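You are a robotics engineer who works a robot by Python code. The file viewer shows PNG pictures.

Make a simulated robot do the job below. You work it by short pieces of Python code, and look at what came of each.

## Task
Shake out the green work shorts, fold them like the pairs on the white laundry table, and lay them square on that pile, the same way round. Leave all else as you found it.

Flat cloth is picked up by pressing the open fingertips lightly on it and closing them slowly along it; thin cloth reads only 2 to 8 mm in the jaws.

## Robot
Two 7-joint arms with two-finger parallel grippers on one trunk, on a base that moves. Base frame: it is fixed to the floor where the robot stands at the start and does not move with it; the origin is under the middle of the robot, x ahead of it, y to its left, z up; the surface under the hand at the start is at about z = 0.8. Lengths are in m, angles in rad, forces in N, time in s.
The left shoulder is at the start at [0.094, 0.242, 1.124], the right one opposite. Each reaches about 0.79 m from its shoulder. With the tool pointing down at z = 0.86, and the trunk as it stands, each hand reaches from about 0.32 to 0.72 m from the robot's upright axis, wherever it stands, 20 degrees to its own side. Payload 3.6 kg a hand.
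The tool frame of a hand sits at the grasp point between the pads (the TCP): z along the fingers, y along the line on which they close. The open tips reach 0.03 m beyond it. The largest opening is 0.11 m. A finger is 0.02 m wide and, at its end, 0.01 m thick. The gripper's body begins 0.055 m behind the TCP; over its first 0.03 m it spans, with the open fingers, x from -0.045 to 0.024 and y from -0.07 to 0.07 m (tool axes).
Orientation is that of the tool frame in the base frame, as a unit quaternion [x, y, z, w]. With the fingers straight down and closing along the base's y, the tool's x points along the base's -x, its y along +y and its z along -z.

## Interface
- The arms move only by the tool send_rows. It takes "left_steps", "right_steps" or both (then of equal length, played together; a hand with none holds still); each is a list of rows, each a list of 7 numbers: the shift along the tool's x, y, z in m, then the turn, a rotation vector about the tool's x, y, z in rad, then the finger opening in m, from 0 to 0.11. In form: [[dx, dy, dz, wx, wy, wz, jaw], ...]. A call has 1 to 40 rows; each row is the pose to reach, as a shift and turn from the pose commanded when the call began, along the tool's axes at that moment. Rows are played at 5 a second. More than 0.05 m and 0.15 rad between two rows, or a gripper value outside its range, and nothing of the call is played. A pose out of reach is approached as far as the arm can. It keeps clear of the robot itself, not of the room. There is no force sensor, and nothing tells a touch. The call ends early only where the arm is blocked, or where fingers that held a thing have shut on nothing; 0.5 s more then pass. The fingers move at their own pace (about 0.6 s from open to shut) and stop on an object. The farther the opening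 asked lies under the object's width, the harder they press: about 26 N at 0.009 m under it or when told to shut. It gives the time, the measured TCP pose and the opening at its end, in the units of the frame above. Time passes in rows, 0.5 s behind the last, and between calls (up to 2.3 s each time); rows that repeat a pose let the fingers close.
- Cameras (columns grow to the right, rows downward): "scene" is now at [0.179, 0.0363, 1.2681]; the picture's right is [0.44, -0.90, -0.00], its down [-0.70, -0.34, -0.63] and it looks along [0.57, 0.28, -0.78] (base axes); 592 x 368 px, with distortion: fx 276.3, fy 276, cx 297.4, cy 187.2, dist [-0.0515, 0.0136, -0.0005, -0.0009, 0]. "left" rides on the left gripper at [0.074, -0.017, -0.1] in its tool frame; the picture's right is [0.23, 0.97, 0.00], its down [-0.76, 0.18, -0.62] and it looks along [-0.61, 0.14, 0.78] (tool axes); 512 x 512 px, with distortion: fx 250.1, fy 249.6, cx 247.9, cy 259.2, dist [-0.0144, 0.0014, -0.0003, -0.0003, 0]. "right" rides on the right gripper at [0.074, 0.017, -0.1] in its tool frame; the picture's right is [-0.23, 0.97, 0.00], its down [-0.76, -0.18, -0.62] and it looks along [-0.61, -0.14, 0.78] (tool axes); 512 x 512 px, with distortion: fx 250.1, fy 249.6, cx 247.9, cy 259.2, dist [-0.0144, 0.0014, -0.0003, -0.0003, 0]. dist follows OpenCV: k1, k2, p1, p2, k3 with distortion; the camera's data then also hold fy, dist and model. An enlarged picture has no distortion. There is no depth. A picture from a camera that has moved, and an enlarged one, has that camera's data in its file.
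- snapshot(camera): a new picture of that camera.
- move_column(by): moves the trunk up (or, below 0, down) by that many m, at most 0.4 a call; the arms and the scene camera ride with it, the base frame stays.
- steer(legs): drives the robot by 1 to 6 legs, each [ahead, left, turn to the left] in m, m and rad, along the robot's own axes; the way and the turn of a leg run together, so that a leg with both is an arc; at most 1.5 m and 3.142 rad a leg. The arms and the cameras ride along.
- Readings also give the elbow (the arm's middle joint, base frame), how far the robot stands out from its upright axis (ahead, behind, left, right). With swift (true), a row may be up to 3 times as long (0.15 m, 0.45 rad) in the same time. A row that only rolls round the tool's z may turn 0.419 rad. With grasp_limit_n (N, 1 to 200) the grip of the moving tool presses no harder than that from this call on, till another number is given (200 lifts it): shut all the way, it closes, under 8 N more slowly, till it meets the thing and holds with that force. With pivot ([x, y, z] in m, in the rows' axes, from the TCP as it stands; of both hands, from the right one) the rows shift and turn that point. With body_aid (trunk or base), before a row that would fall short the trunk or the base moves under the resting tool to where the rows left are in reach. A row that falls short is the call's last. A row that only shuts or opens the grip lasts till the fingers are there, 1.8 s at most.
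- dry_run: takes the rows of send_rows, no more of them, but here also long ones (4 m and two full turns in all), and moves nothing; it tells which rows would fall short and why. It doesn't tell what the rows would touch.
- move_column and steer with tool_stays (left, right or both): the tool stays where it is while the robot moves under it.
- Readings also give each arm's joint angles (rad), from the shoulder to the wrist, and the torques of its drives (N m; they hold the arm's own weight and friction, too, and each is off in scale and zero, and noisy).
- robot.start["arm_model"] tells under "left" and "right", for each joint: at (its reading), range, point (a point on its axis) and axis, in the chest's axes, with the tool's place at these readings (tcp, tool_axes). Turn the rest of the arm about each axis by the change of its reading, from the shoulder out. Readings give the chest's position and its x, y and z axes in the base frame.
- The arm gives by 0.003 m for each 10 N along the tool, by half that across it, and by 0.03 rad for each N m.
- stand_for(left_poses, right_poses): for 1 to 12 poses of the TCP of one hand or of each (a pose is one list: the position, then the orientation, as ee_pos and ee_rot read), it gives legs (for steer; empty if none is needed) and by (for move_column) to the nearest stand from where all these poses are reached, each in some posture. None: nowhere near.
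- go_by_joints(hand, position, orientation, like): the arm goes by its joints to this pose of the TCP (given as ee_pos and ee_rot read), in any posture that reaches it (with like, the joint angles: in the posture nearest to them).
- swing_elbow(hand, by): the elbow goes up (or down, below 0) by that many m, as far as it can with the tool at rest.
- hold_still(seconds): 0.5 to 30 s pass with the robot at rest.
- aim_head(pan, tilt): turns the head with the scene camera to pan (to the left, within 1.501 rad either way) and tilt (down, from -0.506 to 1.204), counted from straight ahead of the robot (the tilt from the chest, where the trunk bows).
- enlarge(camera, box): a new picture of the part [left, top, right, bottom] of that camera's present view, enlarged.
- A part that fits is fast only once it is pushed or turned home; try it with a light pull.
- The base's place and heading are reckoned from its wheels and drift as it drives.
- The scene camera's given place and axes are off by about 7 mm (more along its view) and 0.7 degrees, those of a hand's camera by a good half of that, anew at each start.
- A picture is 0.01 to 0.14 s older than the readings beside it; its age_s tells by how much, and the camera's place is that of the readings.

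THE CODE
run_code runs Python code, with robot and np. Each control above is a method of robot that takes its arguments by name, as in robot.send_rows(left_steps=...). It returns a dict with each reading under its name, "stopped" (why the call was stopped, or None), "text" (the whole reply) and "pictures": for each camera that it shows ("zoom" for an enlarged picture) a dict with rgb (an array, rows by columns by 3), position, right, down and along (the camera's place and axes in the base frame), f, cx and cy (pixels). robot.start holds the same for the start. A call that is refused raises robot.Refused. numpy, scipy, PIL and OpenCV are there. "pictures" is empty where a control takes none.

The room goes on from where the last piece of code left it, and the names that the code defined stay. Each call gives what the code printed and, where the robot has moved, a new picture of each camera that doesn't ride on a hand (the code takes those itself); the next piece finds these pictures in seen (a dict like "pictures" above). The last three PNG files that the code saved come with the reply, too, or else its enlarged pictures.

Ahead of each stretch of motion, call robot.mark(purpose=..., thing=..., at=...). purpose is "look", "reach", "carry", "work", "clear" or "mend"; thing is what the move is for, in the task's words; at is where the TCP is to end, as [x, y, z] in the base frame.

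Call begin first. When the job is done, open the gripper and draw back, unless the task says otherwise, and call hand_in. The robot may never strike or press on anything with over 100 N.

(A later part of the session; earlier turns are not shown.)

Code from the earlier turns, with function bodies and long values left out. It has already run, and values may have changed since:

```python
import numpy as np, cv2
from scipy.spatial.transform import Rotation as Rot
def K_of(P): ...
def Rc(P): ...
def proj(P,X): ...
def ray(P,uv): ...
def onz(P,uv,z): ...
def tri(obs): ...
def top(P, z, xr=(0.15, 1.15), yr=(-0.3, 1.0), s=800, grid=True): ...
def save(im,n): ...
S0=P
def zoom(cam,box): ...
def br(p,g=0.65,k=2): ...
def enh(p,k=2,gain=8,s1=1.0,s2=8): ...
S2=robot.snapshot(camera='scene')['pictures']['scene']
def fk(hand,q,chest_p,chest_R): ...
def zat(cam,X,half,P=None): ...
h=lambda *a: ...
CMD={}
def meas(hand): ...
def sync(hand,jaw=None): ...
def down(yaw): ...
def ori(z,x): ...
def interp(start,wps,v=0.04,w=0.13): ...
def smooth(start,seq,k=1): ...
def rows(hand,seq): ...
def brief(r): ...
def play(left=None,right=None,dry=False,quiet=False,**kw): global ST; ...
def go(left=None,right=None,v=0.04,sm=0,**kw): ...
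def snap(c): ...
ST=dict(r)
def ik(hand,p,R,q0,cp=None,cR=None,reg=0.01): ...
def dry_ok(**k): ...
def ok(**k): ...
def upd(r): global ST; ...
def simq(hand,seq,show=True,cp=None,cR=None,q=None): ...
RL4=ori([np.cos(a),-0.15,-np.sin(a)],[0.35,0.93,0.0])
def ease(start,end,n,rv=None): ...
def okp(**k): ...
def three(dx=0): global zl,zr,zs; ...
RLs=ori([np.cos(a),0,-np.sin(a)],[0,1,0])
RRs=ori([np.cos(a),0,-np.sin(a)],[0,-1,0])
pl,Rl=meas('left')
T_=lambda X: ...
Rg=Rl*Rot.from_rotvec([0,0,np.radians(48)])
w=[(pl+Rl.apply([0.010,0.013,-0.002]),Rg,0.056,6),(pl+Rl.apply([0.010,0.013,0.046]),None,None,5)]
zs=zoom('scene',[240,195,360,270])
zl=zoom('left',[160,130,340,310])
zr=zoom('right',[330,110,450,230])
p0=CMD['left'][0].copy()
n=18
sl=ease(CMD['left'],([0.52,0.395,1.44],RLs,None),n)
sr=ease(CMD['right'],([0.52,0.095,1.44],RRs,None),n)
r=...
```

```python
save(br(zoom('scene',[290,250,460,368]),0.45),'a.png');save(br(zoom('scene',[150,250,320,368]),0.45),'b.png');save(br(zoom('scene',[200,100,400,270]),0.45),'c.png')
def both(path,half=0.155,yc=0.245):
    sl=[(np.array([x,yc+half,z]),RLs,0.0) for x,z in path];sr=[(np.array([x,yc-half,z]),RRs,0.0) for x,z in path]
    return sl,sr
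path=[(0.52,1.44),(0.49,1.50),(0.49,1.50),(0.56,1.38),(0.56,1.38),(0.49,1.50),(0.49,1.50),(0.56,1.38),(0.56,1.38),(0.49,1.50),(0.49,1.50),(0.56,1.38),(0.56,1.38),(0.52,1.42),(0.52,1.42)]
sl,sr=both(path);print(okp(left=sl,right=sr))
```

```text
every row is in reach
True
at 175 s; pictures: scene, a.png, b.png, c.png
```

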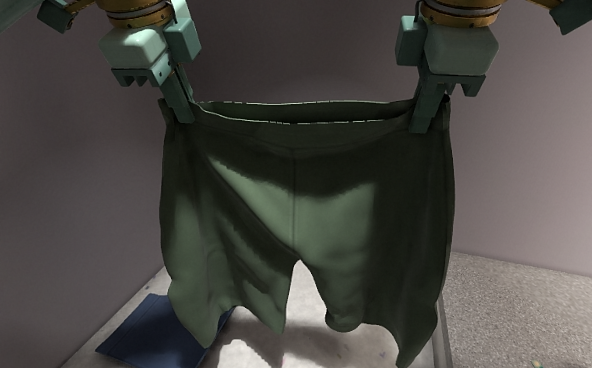

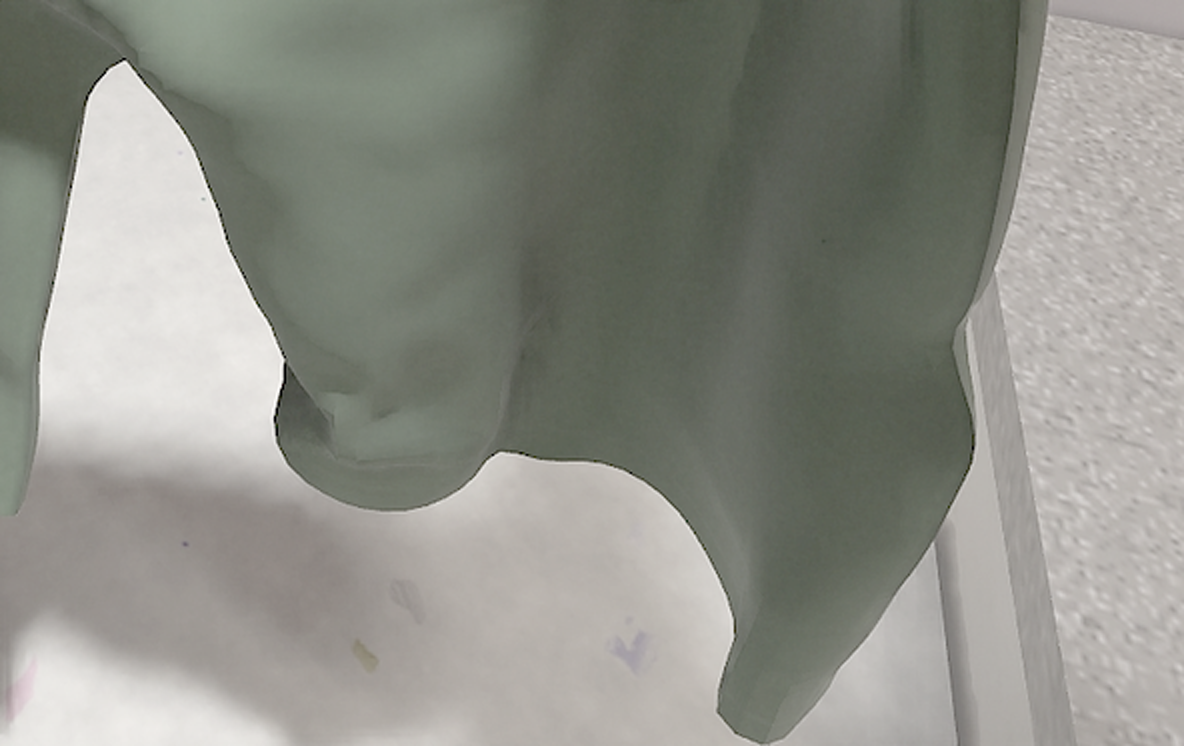

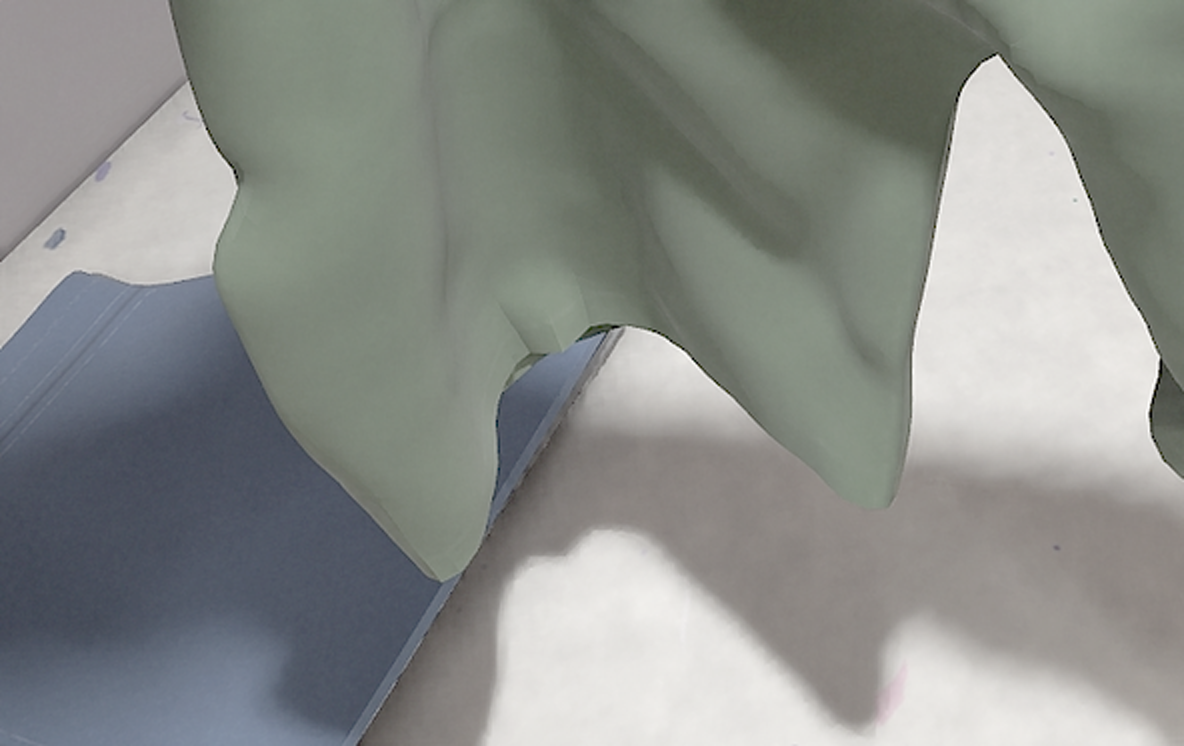

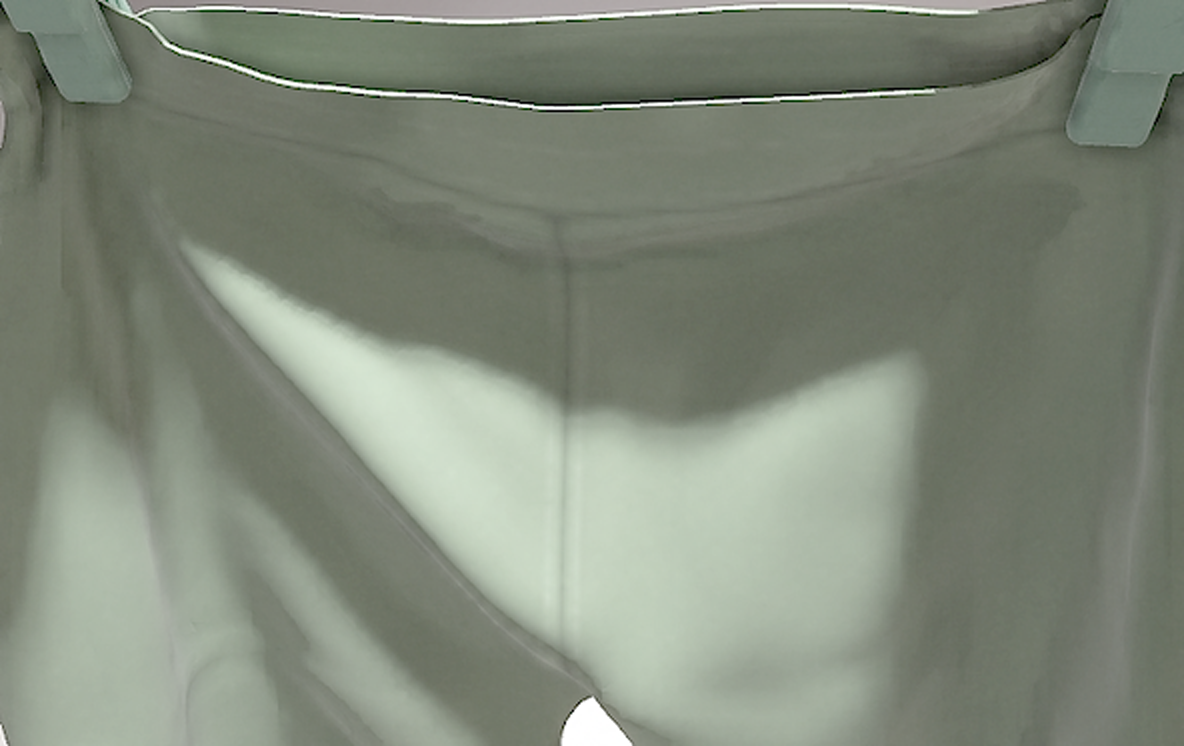

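```python
robot.mark(purpose='work',thing='shake out the green work shorts',at=[0.52,0.40,1.42])
r=play(left=sl,right=sr,swift=True)
save(br(snap('scene')),'a.png');save(np.hstack([br(snap('left'),0.55,1.5),br(snap('right'),0.55,1.5)]),'b.png')
```

```text
left [0.521, 0.3985, 1.4211] open 0.0037 q [2.18, 0.77, -1.443, 1.688, 2.468, -2.201, 0.138] elb [0.2901, 0.6081, 1.4589] err [ 0.001  -0.0015  0.0011] rot 0.007
right [0.5199, 0.0898, 1.4198] open 0.0037 q [2.14, 0.389, -1.384, 1.567, 2.436, -2.225, 0.419] elb [0.3469, -0.1629, 1.4792] err [-0.0001 -0.0002 -0.0002] rot 0.011
t 178.3 stop None robot [0.0503, 0.171, 0.005] chest [0.0692, 0.1689, 1.3271] out [0.5, 0.32, 0.51, 0.4]
at 179 s; pictures: scene, a.png, b.png
```

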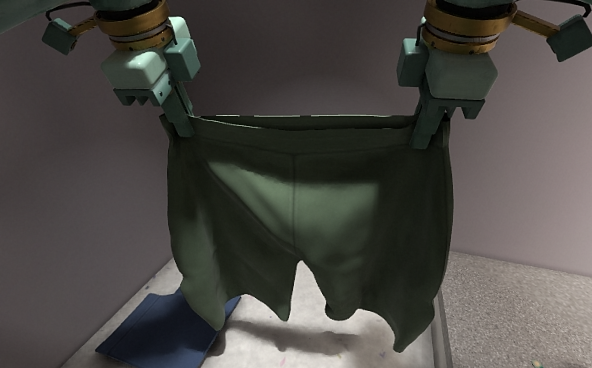

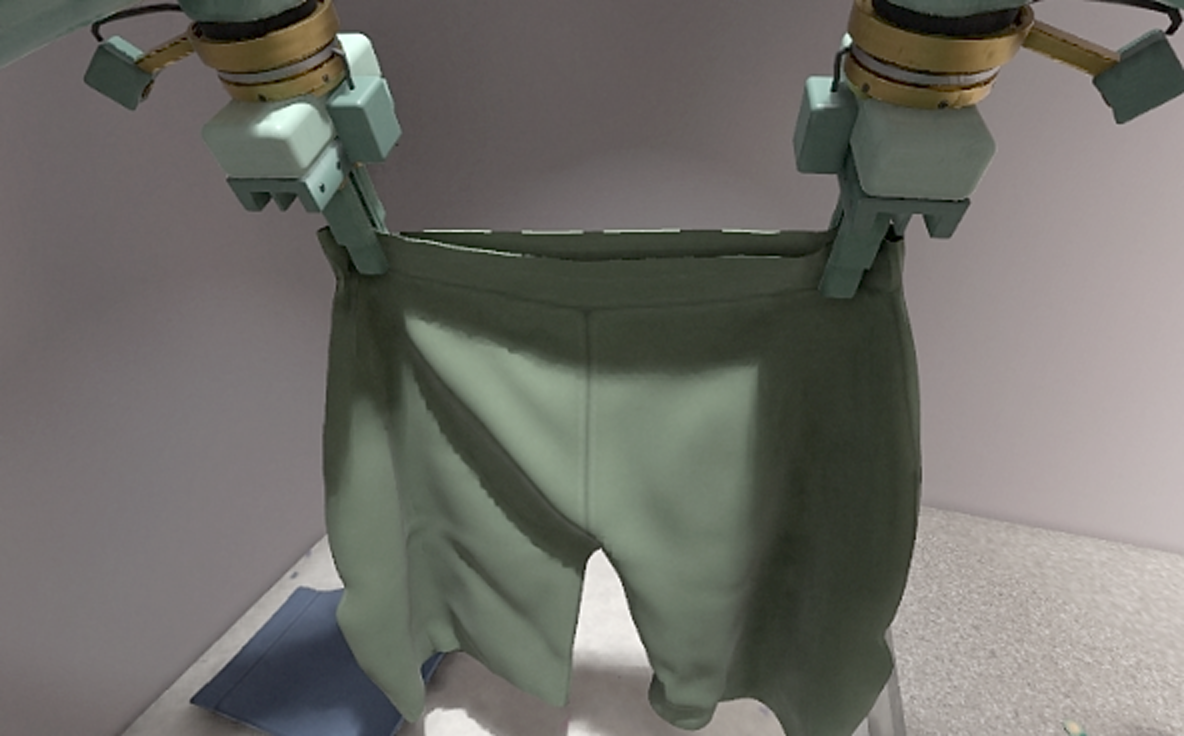

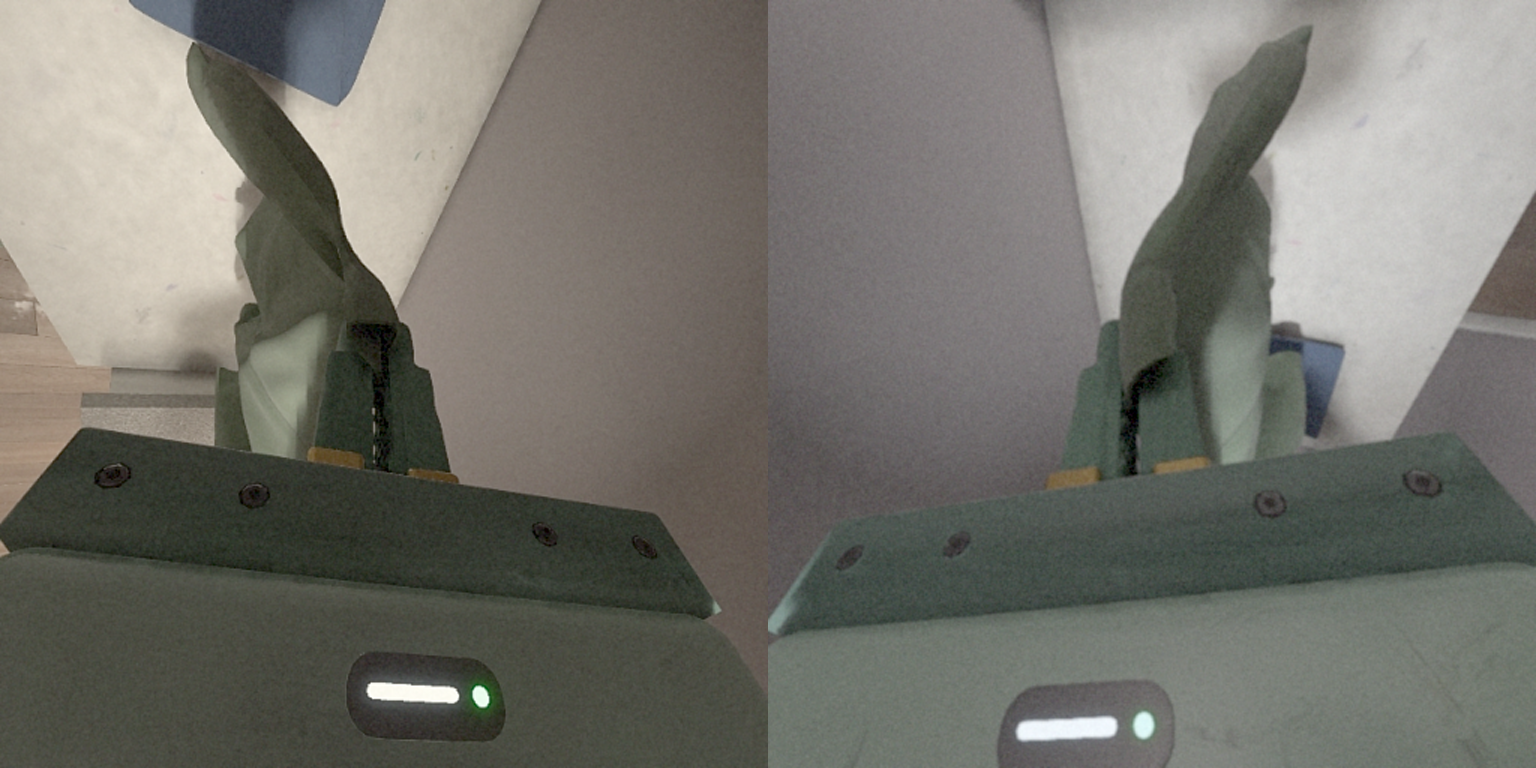

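```python
S=snap('scene');Lc=snap('left');Rc_=snap('right')
save(br(S),'a.png');save(br(Lc,0.55),'b.png');save(br(Rc_,0.55),'c.png')
```

```text
at 182 s; pictures: a.png, b.png, c.png
```

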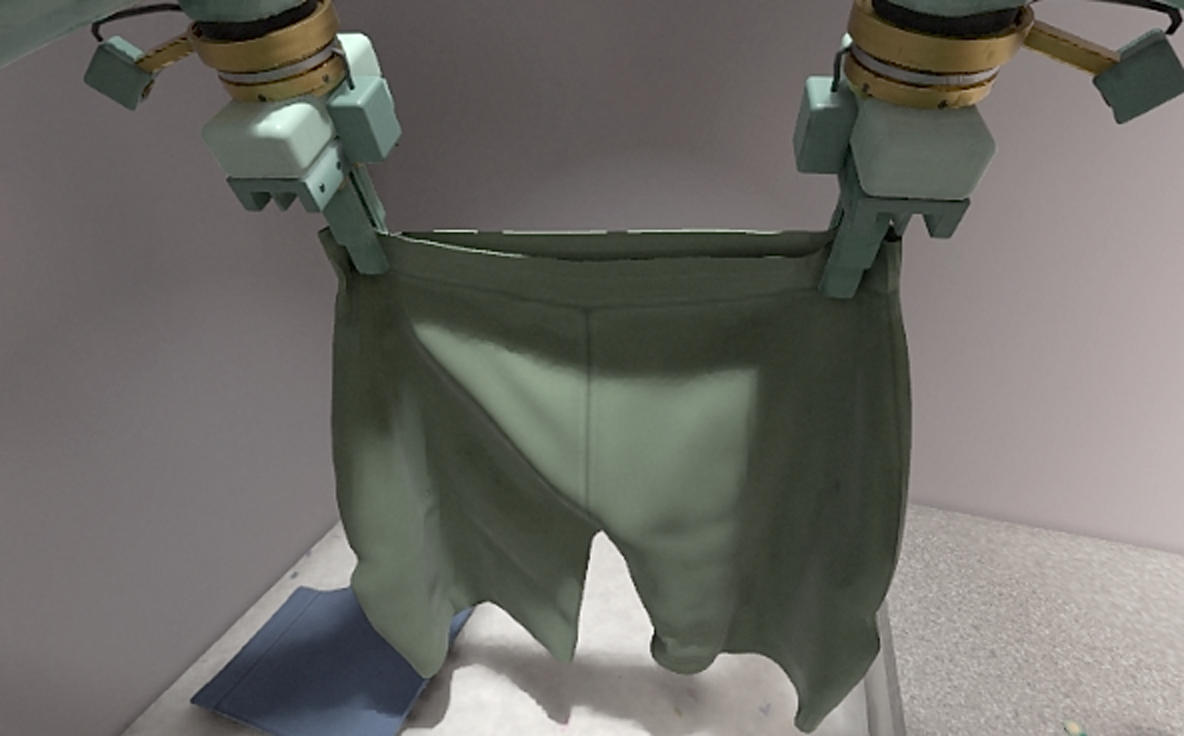

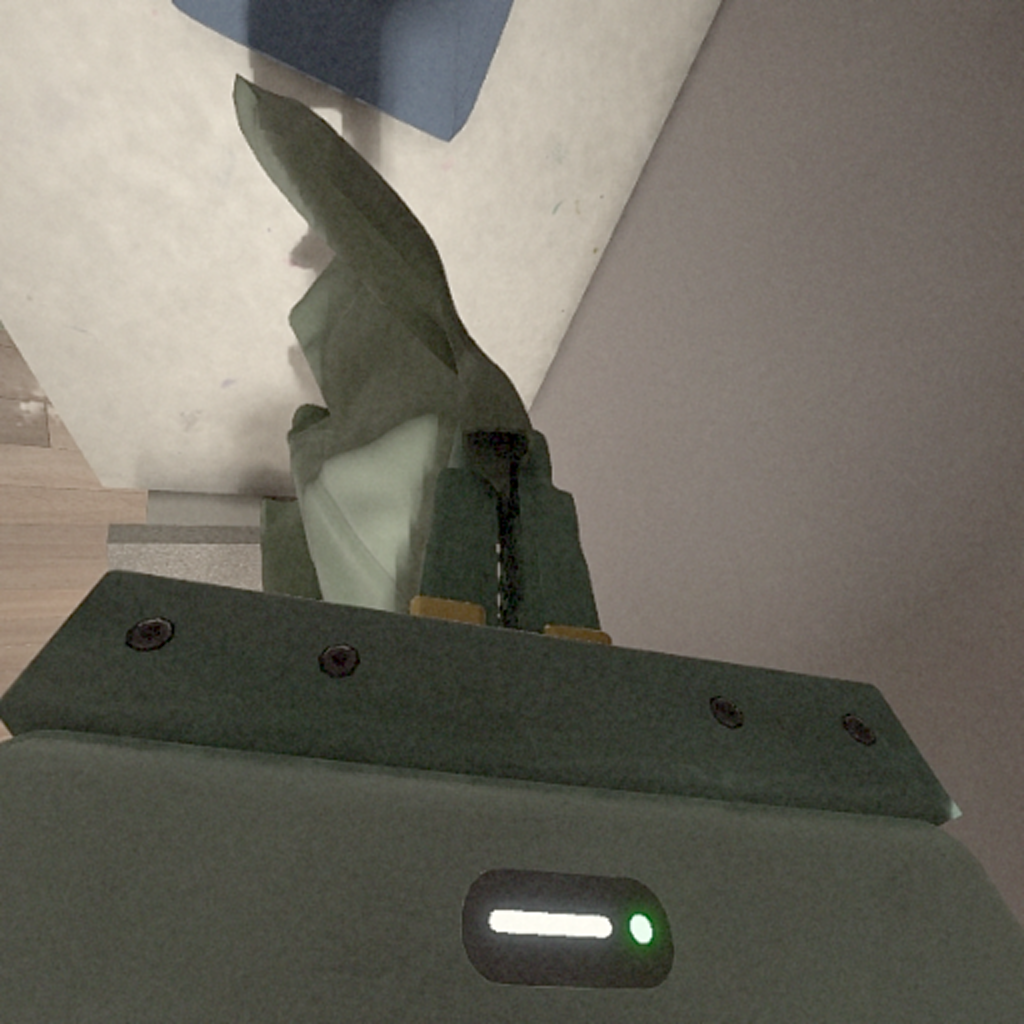

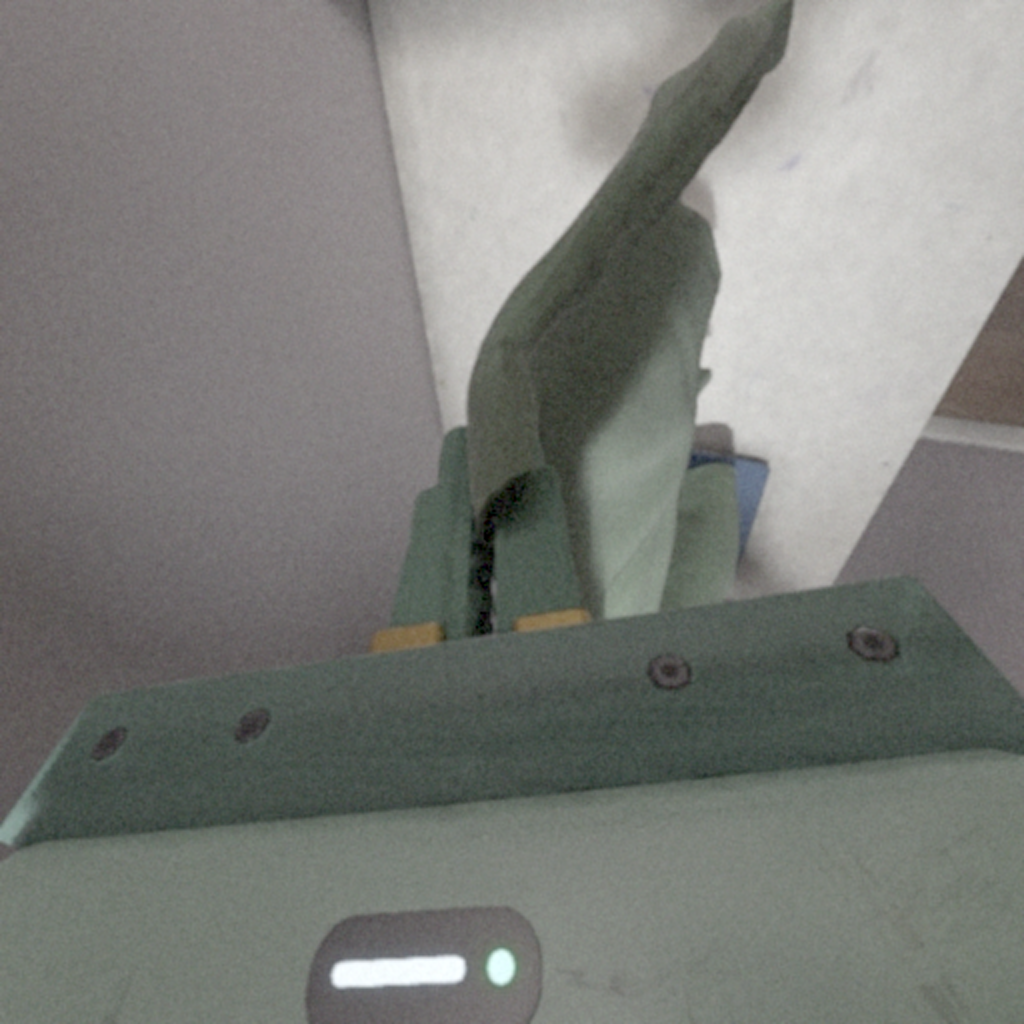

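```python
print('L outer',tri([(S,h(430,677)),(Lc,h(238,76))]))
print('L inner',tri([(S,h(568,662)),(Lc,h(290,320))]))
print('R outer',tri([(S,h(806,732)),(Rc_,h(790,2))]))
print('R inner',tri([(S,h(680,672)),(Lc,h(305,408))]))
v=ray(S,h(601,530))[0];o=S['position'];print('crotch',o+v*(0.55-o[0])/v[0])
TH=np.radians(-9.5);U=np.array([np.cos(TH),np.sin(TH),0]);V=np.array([-np.sin(TH),np.cos(TH),0]);Z=np.array([0,0,1.])
def W(u,v,z): return U*u+V*v+Z*z
def uv(X): X=np.atleast_2d(X);return np.c_[X@U,X@V,X[:,2]].round(3)
def ttop(P,z,ur=(0.15,1.0),vr=(-0.1,0.95),s=1000,grid=True,g=0.7):
    H=int(round((ur[1]-ur[0])*s));Wd=int(round((vr[1]-vr[0])*s))
    us=ur[1]-np.arange(H)/s; vs=vr[1]-np.arange(Wd)/s
    A,B=np.meshgrid(us,vs,indexing='ij')
    X=A.ravel()[:,None]*U+B.ravel()[:,None]*V+Z*z
    m=proj(P,X).astype(np.float32).reshape(H,Wd,2)
    im=cv2.remap(np.ascontiguousarray(P['rgb']),m[...,0],m[...,1],cv2.INTER_CUBIC)
    im=(255*(im/255.)**g).astype(np.uint8)
    if grid:
        ov=im.copy()
        for x in np.arange(np.ceil(ur[0]*10)/10,ur[1],0.1):
            r=int(round((ur[1]-x)*s));cv2.line(ov,(0,r),(Wd,r),(255,255,0),1)
        for y in np.arange(np.ceil(vr[0]*10)/10,vr[1],0.1):
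            c=int(round((vr[1]-y)*s));cv2.line(ov,(c,0),(c,H),(255,255,0),1)
        im=cv2.addWeighted(im,0.7,ov,0.3,0)
        for x in np.arange(np.ceil(ur[0]*10)/10,ur[1],0.1): cv2.putText(im,'%.1f'%x,(2,int(round((ur[1]-x)*s))-2),0,0.45,(255,60,0),1)
        for y in np.arange(np.ceil(vr[0]*10)/10,vr[1],0.1): cv2.putText(im,'%.1f'%y,(int(round((vr[1]-y)*s))+2,12),0,0.45,(255,60,0),1)
    return im
save(np.hstack([ttop(S2,0.825,(0.3,0.8),(0.5,0.92),1500),ttop(S0,0.825,(0.3,0.8),(0.5,0.92),1500)]),'a.png')
save(ttop(S0,0.802),'b.png')
print(uv([[0.05,0.171,0]]))
```

```text
L outer (array([0.50744258, 0.43846048, 0.91347896]), [array([-7.5,  4.1]), array([ 8. , 11.8])])
L inner (array([0.52758139, 0.26874699, 0.96592705]), [array([-0.6,  0.5]), array([0.6, 0.7])])
R outer (array([0.48364696, 0.01511649, 0.96581924]), [array([9.4, 5.1]), array([-7.2, 16.8])])
R inner (array([0.54720797, 0.15249412, 0.94151087]), [array([-1.5,  1.6]), array([1.4, 1.5])])
crotch [0.55       0.23686512 1.13979426]
[[0.021 0.177 0.   ]]
at 182 s; pictures: a.png, b.png
```

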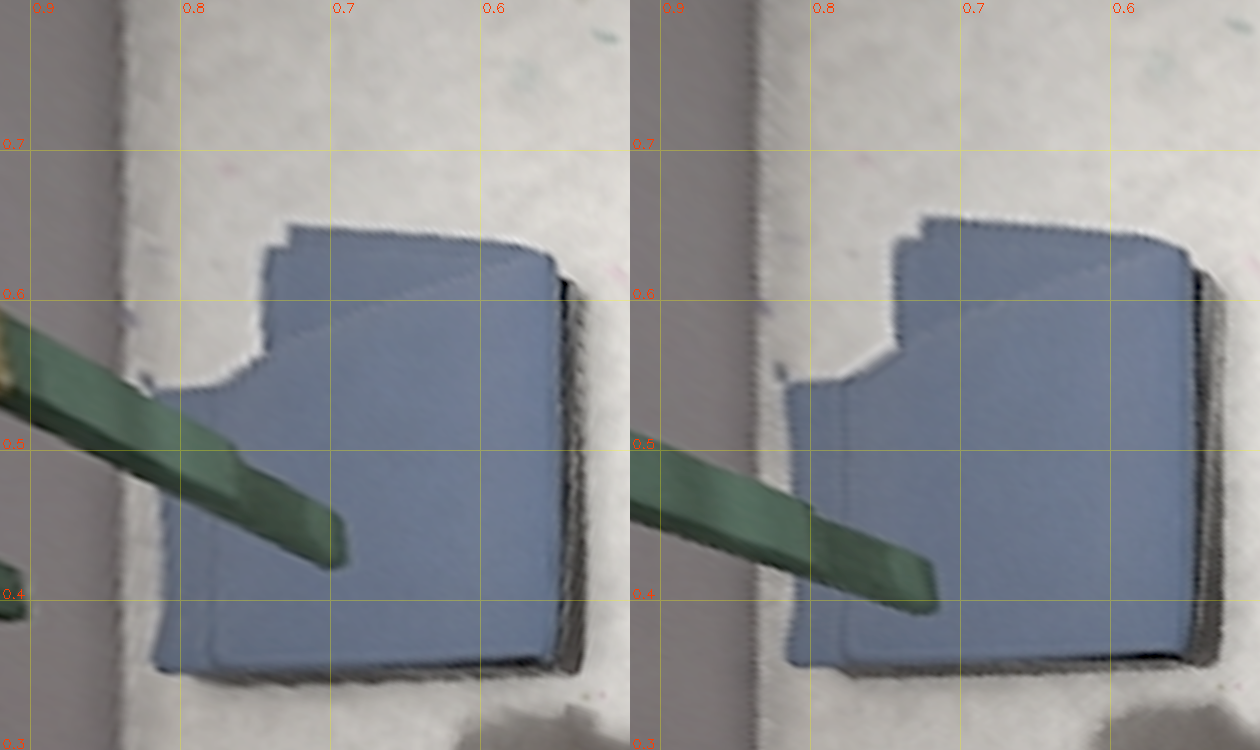

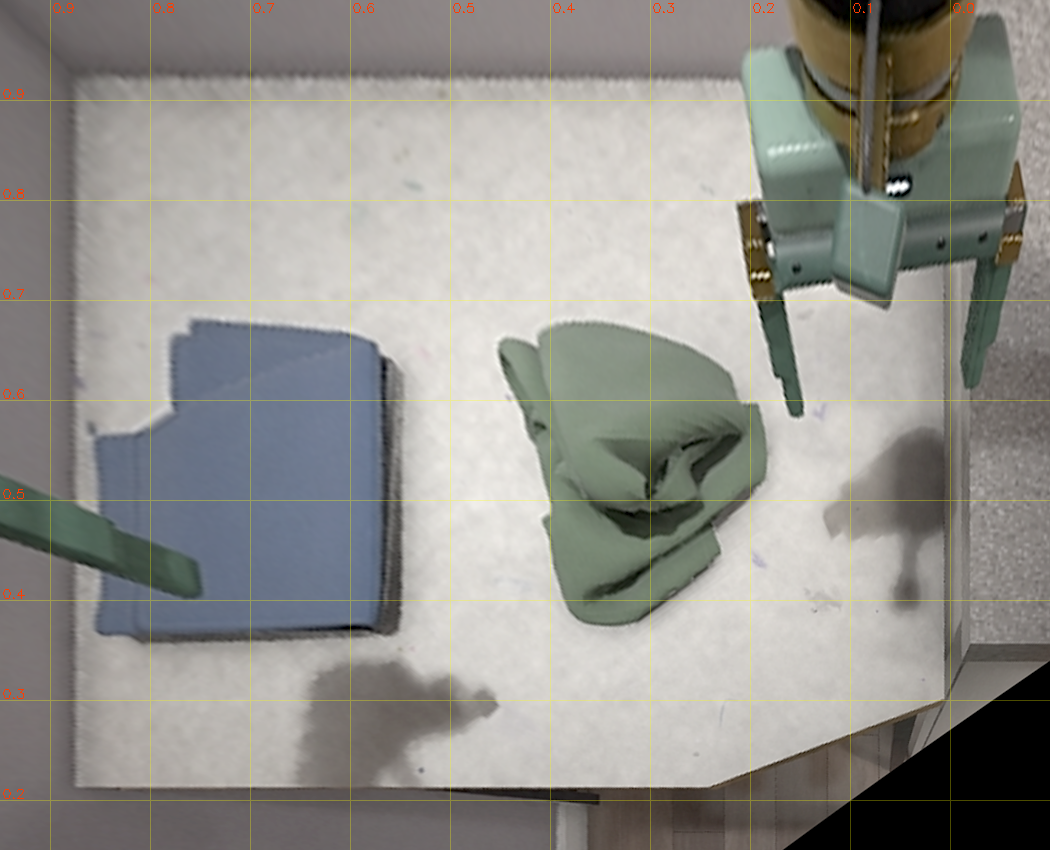

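```python
robot.mark(purpose='look',thing='room for the base at the table',at=[0.52,0.09,1.42])
r=robot.aim_head(pan=-0.45,tilt=1.2);S=snap('scene');save(br(S),'a.png')
print(S['position'],S['along'])
save(ttop(S,0.25,(-0.2,0.7),(-0.5,0.7),800),'b.png')
```

```text
[0.1364 0.1438 1.4493] [ 0.328  -0.1559 -0.9317]
at 183 s; pictures: scene, a.png, b.png
```

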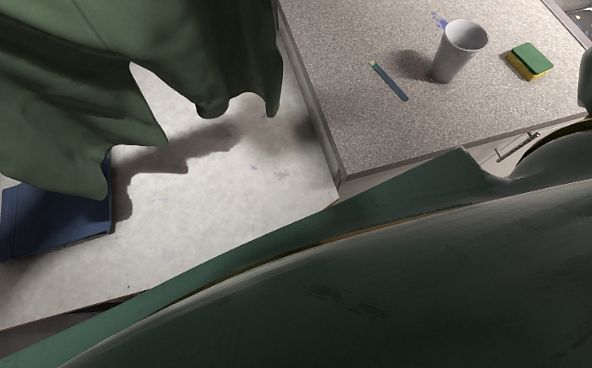

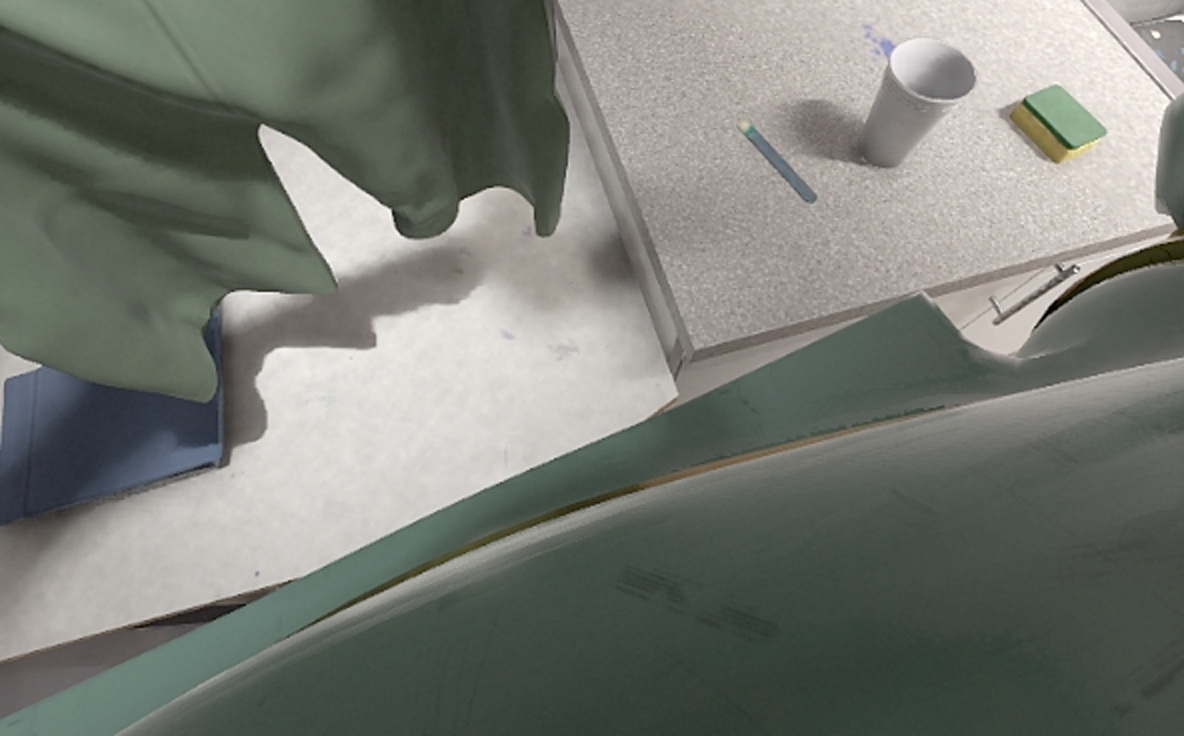

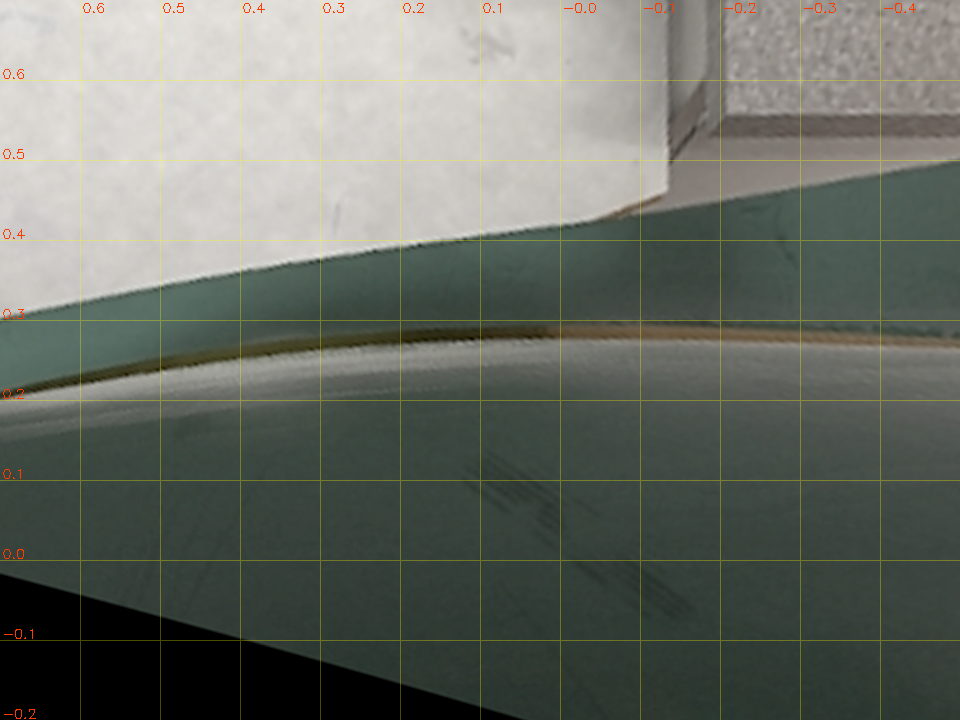

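```python
Pf=dict(Lc);Rt=RL4
pl,Rl=meas('left')
camL=dict(pos=Rl.inv().apply(Lc['position']-pl),right=Rl.inv().apply(Lc['right']),down=Rl.inv().apply(Lc['down']),along=Rl.inv().apply(Lc['along']))
Pf.update(position=np.array([0.5293,0.2799,1.5528])+Rt.apply(camL['pos']),right=Rt.apply(camL['right']),down=Rt.apply(camL['down']),along=Rt.apply(camL['along']))
for z in (0.1,0.2,0.3,0.4): print(z,(onz(Pf,[h(140,305),h(128,310),h(110,285)],z)-[0.05,0.171,0]).round(3).tolist())
print('floor seen',(onz(Pf,[h(70,360),h(70,480),h(40,640)],0.2)-[0.05,0.171,0]).round(3).tolist())
save(br(zoom('left',[0,110,110,260])),'a.png');save(br(zoom('right',[400,60,512,300])),'b.png')
```

```text
0.1 [[-0.001, -0.261, 0.1], [-0.033, -0.265, 0.1], [-0.037, -0.201, 0.1]]
0.2 [[0.029, -0.231, 0.2], [-0.002, -0.235, 0.2], [-0.005, -0.175, 0.2]]
0.3 [[0.058, -0.201, 0.3], [0.03, -0.205, 0.3], [0.027, -0.149, 0.3]]
0.4 [[0.088, -0.171, 0.4], [0.062, -0.175, 0.4], [0.059, -0.123, 0.4]]
floor seen [[-0.185, -0.312, 0.2], [-0.398, -0.624, 0.2], [-0.881, -1.183, 0.2]]
at 187 s; pictures: a.png, b.png
```

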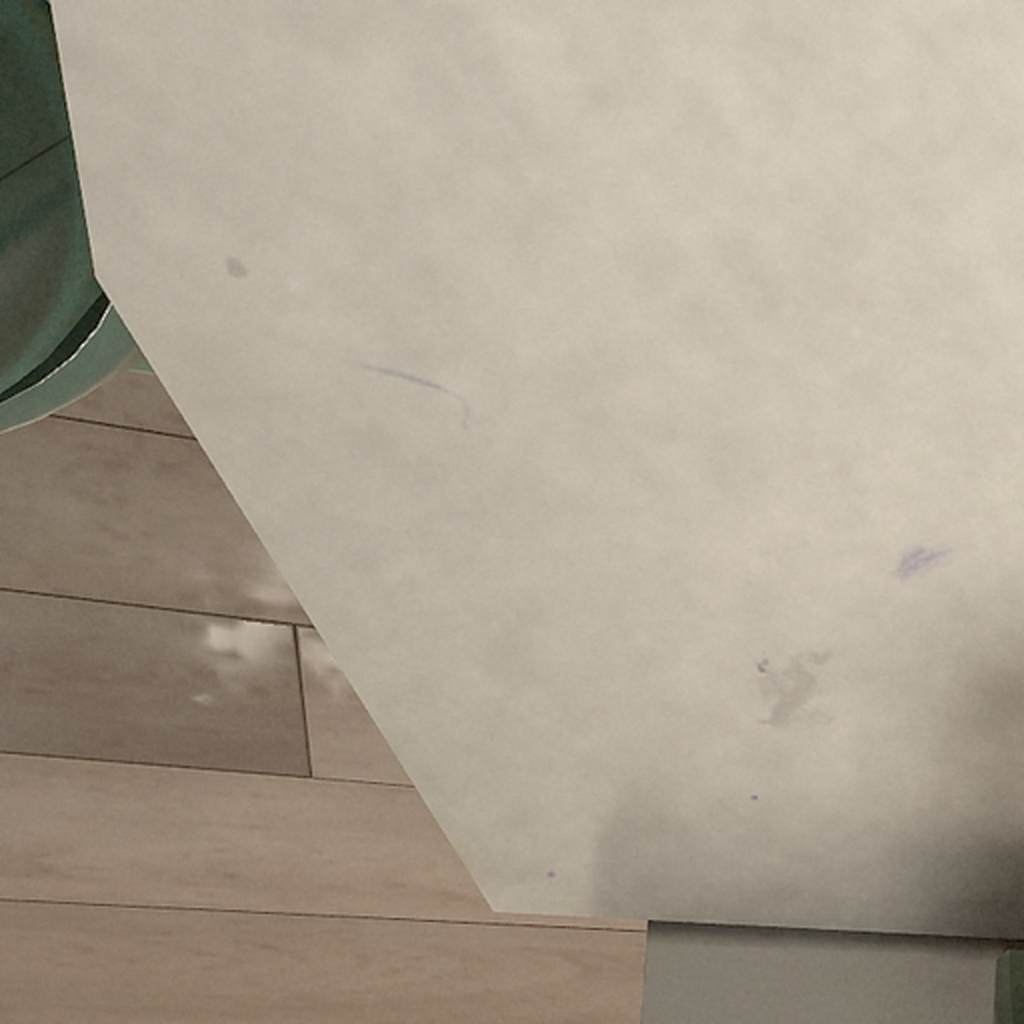

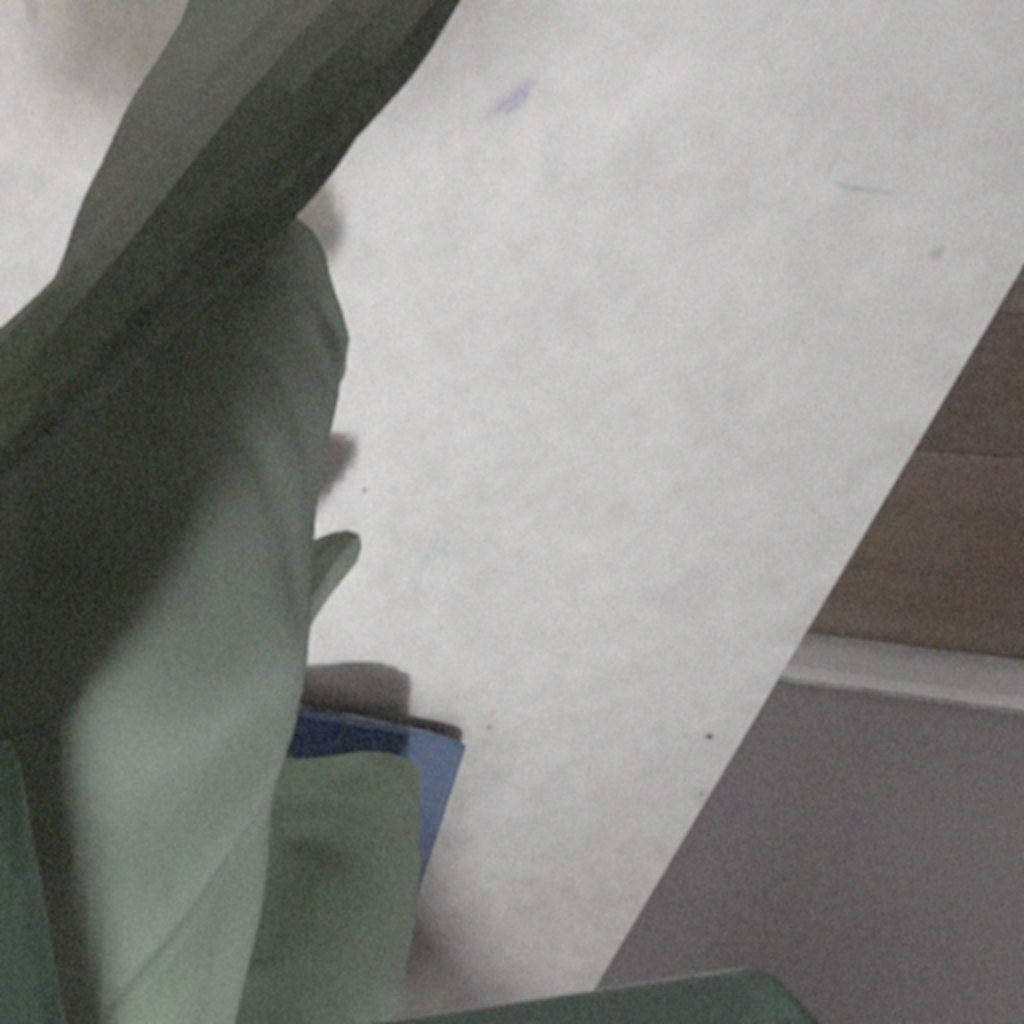

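```python
def chest(u,v,hd,zc):
    t=(zc-1.128)/0.2;x=0.070-0.052*t;b=0.207-0.155*t
    Rz=Rot.from_euler('z',np.radians(hd)+TH);C=(Rz*Rot.from_euler('y',b)).as_matrix()
    return W(u,v,0)+Rz.apply([x,0,zc]),C.T
def tilt(xdir,bv=0,bu=0):
    # tool down, wrist leaning toward +v by bv, toward +u by bu (deg)
    z=-Z-V*np.tan(np.radians(bv))-U*np.tan(np.radians(bu))
    return ori(z,xdir)
def chain(hand,poses,st,q0):
    cp,cR=chest(*st);q=np.array(q0);out=[]
    for p,R in poses:
        q,e1,e2=ik(hand,p,R,q,cp,cR,reg=0.003);q,e1,e2=ik(hand,p,R,q,cp,cR,reg=0.003)
        el=uv(fk(hand,q,cp,cR)[2][3])[0]
        out.append((round(e1+0.1*e2,3),q.round(2).tolist(),el.round(2).tolist()))
    return out
uc=0.51
def lay(v,z,b): return (W(uc-0.155,v,z),tilt(-U,b)),(W(uc+0.155,v,z),tilt(U,b))
keys=[(0.05,1.31,25),(0.17,1.19,25),(0.29,1.06,20),(0.40,0.95,10),(0.49,0.845,5)]
for st in [(0.0,0.06,25,1.33),(0.0,0.06,35,1.33),(0.0,0.06,25,1.25),(0.0,0.12,25,1.25),(0.03,0.28,25,1.13),(0.03,0.28,15,1.13)]:
    print(st)
    for i,hd in enumerate(('left','right')):
        o=chain(hd,[lay(*k)[i] for k in keys],st,ST[hd+'_joint angles'])
        print('  ',hd,[(x[0],x[1][1],x[1][3]) for x in o])
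```

```text
(0.0, 0.06, 25, 1.33)
   left [(np.float64(0.0), -0.04, 1.5), (np.float64(0.0), 0.27, 1.76), (np.float64(0.0), 0.47, 1.71), (np.float64(0.0), 0.51, 1.46), (np.float64(0.0), 0.44, 0.97)]
   right [(np.float64(0.01), 0.05, 0.19), (np.float64(0.046), -0.12, 0.19), (np.float64(0.101), -0.23, 0.19), (np.float64(0.168), -0.29, 0.19), (np.float64(0.254), -0.33, 0.19)]
(0.0, 0.06, 35, 1.33)
   left [(np.float64(0.0), -0.23, 1.32), (np.float64(0.0), 0.06, 1.57), (np.float64(0.0), 0.23, 1.5), (np.float64(0.0), 0.26, 1.22), (np.float64(0.0), 0.1, 0.52)]
   right [(np.float64(0.0), 0.52, 0.8), (np.float64(0.012), 0.06, 0.19), (np.float64(0.068), -0.06, 0.19), (np.float64(0.132), -0.12, 0.19), (np.float64(0.217), -0.17, 0.19)]
(0.0, 0.06, 25, 1.25)
   left [(np.float64(0.0), -0.06, 1.39), (np.float64(0.0), 0.3, 1.78), (np.float64(0.0), 0.56, 1.85), (np.float64(0.0), 0.66, 1.7), (np.float64(0.0), 0.66, 1.37)]
   right [(np.float64(0.015), 0.02, 0.15), (np.float64(0.038), -0.12, 0.19), (np.float64(0.082), -0.25, 0.19), (np.float64(0.135), -0.31, 0.19), (np.float64(0.209), -0.35, 0.19)]
(0.0, 0.12, 25, 1.25)
   left [(np.float64(0.0), -0.23, 1.24), (np.float64(0.0), 0.14, 1.72), (np.float64(0.0), 0.41, 1.86), (np.float64(0.0), 0.54, 1.77), (np.float64(0.0), 0.58, 1.5)]
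   right [(np.float64(0.013), 0.31, 0.59), (np.float64(0.011), -0.04, 0.19), (np.float64(0.05), -0.17, 0.19), (np.float64(0.099), -0.25, 0.19), (np.float64(0.169), -0.3, 0.19)]
(0.03, 0.28, 25, 1.13)
   left [(np.float64(0.079), -0.39, 1.09), (np.float64(0.0), -0.3, 1.33), (np.float64(0.0), 0.01, 1.85), (np.float64(0.0), 0.19, 2.05), (np.float64(0.0), 0.35, 2.06)]
   right [(np.float64(0.031), 0.6, 1.05), (np.float64(0.015), 0.55, 1.27), (np.float64(0.0), 0.36, 1.17), (np.float64(0.0), 0.16, 0.93), (np.float64(0.011), -0.21, 0.19)]
(0.03, 0.28, 15, 1.13)
   left [(np.float64(0.048), -0.39, 0.97), (np.float64(0.0), -0.12, 1.5), (np.float64(0.0), 0.2, 2.02), (np.float64(0.0), 0.4, 2.22), (np.float64(0.0), 0.59, 2.23)]
   right [(np.float64(0.03), 0.39, 0.68), (np.float64(0.014), 0.33, 0.98), (np.float64(0.0), 0.08, 0.8), (np.float64(0.004), -0.29, 0.19), (np.float64(0.045), -0.38, 0.19)]
at 187 s; pictures: none, as the robot has not moved
```

```python
def lay(v,z,b,br_=None,bu=-12): return (W(uc-0.155,v,z),tilt(-U,b)),(W(uc+0.155,v,z),tilt(U,b if br_ is None else br_,bu))
keys=[(0.05,1.31,25,20),(0.17,1.19,25,15),(0.29,1.06,20,10),(0.40,0.95,10,5),(0.49,0.845,5,0)]
for (u,v,hd) in [(0.03,0.2,20),(0.03,0.2,30),(0.03,0.25,20),(0.03,0.25,30),(0.03,0.3,25)]:
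  for zc in (1.28,1.2,1.13):
    st=(u,v,hd,zc);s=''
    for i,h_ in enumerate(('left','right')):
        o=chain(h_,[lay(*k)[i] for k in keys],st,ST[h_+'_joint angles'])
        s+=' '+h_[0]+' '+' '.join('%3d/%.1f'%(x[0]*1000,x[1][3]) for x in o)
    print(st,s)
```

```text
(0.03, 0.2, 20, 1.28)  l   0/1.3   0/1.8   0/2.0   0/1.9   0/1.7 r   0/1.2   0/1.2   0/0.8  37/0.2 110/0.2
(0.03, 0.2, 20, 1.2)  l   0/1.1   0/1.8   0/2.1   0/2.1   0/2.0 r   0/1.1   0/1.2   0/1.0  10/0.2  70/0.2
(0.03, 0.2, 20, 1.13)  l  17/0.9   0/1.6   0/2.1   0/2.2   0/2.1 r  11/0.9   0/1.1   0/1.1   0/0.5  43/0.2
(0.03, 0.2, 30, 1.28)  l  24/1.3   0/1.6   0/1.8   0/1.8   0/1.5 r   0/1.4   0/1.5   0/1.2   3/0.2  74/0.2
(0.03, 0.2, 30, 1.2)  l  31/1.2   0/1.6   0/1.9   0/1.9   0/1.8 r   0/1.3   0/1.4   0/1.3   0/0.8  34/0.2
(0.03, 0.2, 30, 1.13)  l  46/1.1   0/1.5   0/1.9   0/2.0   0/2.0 r  16/1.2   0/1.4   0/1.4   0/1.0   7/0.2
(0.03, 0.25, 20, 1.28)  l  25/1.2   0/1.7   0/1.9   0/1.9   0/1.7 r   0/1.3   0/1.3   0/1.1  11/0.2  80/0.2
(0.03, 0.25, 20, 1.2)  l  31/1.1   0/1.6   0/2.0   0/2.1   0/2.0 r   0/1.1   0/1.3   0/1.2   0/0.7  40/0.2
(0.03, 0.25, 20, 1.13)  l  45/1.0   0/1.5   0/2.0   0/2.2   0/2.1 r   7/1.0   0/1.2   0/1.2   0/0.9  14/0.2
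(0.03, 0.25, 30, 1.28)  l  61/1.4   0/1.5   0/1.8   0/1.8   0/1.5 r   0/1.5   0/1.6   0/1.4   0/0.8  44/0.2
(0.03, 0.25, 30, 1.2)  l  63/1.2   0/1.5   0/1.8   0/1.9   0/1.8 r   0/1.3   0/1.5   0/1.5   0/1.1   5/0.2
(0.03, 0.25, 30, 1.13)  l  74/1.1   0/1.3   0/1.8   0/2.0   0/2.0 r  19/1.2   0/1.5   0/1.5   0/1.3   0/0.8
(0.03, 0.3, 25, 1.28)  l  83/1.4   0/1.5   0/1.8   0/1.8   0/1.6 r   0/1.4   0/1.5   0/1.4   0/0.9  34/0.2
(0.03, 0.3, 25, 1.2)  l  83/1.2   0/1.4   0/1.8   0/1.9   0/1.9 r   0/1.3   0/1.5   0/1.5   0/1.2   0/0.5
(0.03, 0.3, 25, 1.13)  l  92/1.1   0/1.3   0/1.8   0/2.0   0/2.0 r   2/1.1   0/1.4   0/1.5   0/1.3   0/0.9
at 187 s; pictures: none, as the robot has not moved
```

```python
def base_uv():
    x,y,a=ST['robot x, y, heading'];return np.array([x*U[0]+y*U[1],x*V[0]+y*V[1],np.degrees(a-TH)])
def leg_to(u,v,hd):
    x,y,a=ST['robot x, y, heading'];T=W(u,v,0);d=T[:2]-[x,y];turn=np.radians(hd)+TH-a
    m=a+turn/2;k=1 if abs(turn)<1e-3 else (turn/2)/np.sin(turn/2)
    return [float(k*(d[0]*np.cos(m)+d[1]*np.sin(m))),float(k*(-d[0]*np.sin(m)+d[1]*np.cos(m))),float(turn)]
robot.mark(purpose='carry',thing='green work shorts',at=W(uc+0.155,0.07,1.33).tolist())
r=upd(robot.steer(legs=[leg_to(0.025,0.19,22)]));print(base_uv())
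r=upd(robot.move_column(by=-0.07))
r=robot.aim_head(pan=-0.15,tilt=0.8)
print(uv([meas('left')[0],meas('right')[0]]))
def pair(c,ang,half=0.155):
    # c: centre (u,v,z); ang: direction right->left hand in table frame (deg)
    d=U*np.cos(np.radians(ang))+V*np.sin(np.radians(ang));C=W(*c);return C+d*half,C-d*half
pl,Rl=meas('left');pr,Rr=meas('right');c0=uv((pl+pr)/2)[0];dd=uv(pl-pr)[0];a0=np.degrees(np.arctan2(dd[1],dd[0]));print(c0,a0)
(tl_,RlA),(tr_,RrA)=lay(0.075,1.335,22,18)
n=30;sl=[];sr=[]
for i in range(1,n+1):
    t=i/n;s=0.5-0.5*np.cos(np.pi*t);sa=0.5-0.5*np.cos(np.pi*min(1,t/0.8));sv=0.5-0.5*np.cos(np.pi*np.clip((t-0.1)/0.9,0,1))
    c=np.array([c0[0]+(uc-c0[0])*sa,c0[1]+(0.075-c0[1])*sv,c0[2]+(1.335-c0[2])*s])
    a_,b_=pair(c,a0+(180-a0)*sa)
    sl.append((a_,Rl*Rot.from_rotvec((Rl.inv()*RlA).as_rotvec()*sa),0.0));sr.append((b_,Rr*Rot.from_rotvec((Rr.inv()*RrA).as_rotvec()*sa),0.0))
simq('left',sl[::3]);simq('right',sr[::3]);print(okp(left=sl,right=sr))
```

```text
left [0.4645, 0.5068, 1.4216] open 0.0037 q [2.182, 0.77, -1.443, 1.686, 2.468, -2.201, 0.138] elb [0.1951, 0.662, 1.4591] err [0. 0. 0.] rot 0.0
right [0.5296, 0.2052, 1.4206] open 0.0037 q [2.14, 0.389, -1.384, 1.567, 2.436, -2.225, 0.419] elb [0.4159, -0.0791, 1.4801] err [0. 0. 0.] rot 0.0
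t 188.4 stop None robot [0.0566, 0.1831, 0.221] chest [0.0725, 0.1861, 1.3272] out [0.5, 0.31, 0.51, 0.4]
[ 0.02560355  0.18993059 22.16236727]
left [0.4638, 0.5046, 1.3524] open 0.0037 q [2.314, 0.796, -1.545, 1.742, 2.487, -2.119, 0.113] elb [0.193, 0.668, 1.4021] err [0. 0. 0.] rot 0.0
right [0.5286, 0.2049, 1.3511] open 0.0037 q [2.347, 0.415, -1.587, 1.621, 2.463, -2.0, 0.305] elb [0.4051, -0.0901, 1.444] err [0. 0. 0.] rot 0.0
t 189.9 stop None robot [0.0566, 0.183, 0.221] chest [0.086, 0.188, 1.2582] out [0.5, 0.31, 0.51, 0.4]
[[0.374 0.574 1.352]
 [0.488 0.289 1.351]]
[0.431 0.432 1.352] 111.62789160522195
left q [ 2.23 -0.33 -1.27  1.17  2.72 -1.79  1.83] worst 0.0113 elbow min [0.19 0.36 1.4 ] max [0.32 0.67 1.45]
right q [ 2.17  0.55 -1.63  1.02  2.74 -2.85 -1.16] worst 0.0 elbow min [ 0.41 -0.12  1.39] max [ 0.44 -0.02  1.44]
left hand would fall short: row 11, 12, 13, 14, 15, 16, 17, 18, 19, 20, 21 (row 11: joint 5 at its end (1 is at the shoulder); short by 0.009 m and 0.035 rad; the last pose is in reach with the trunk moved by -0.05 m; with body_aid the robot looks for a place from which the rows are in reach)
False
at 192 s; pictures: scene
```

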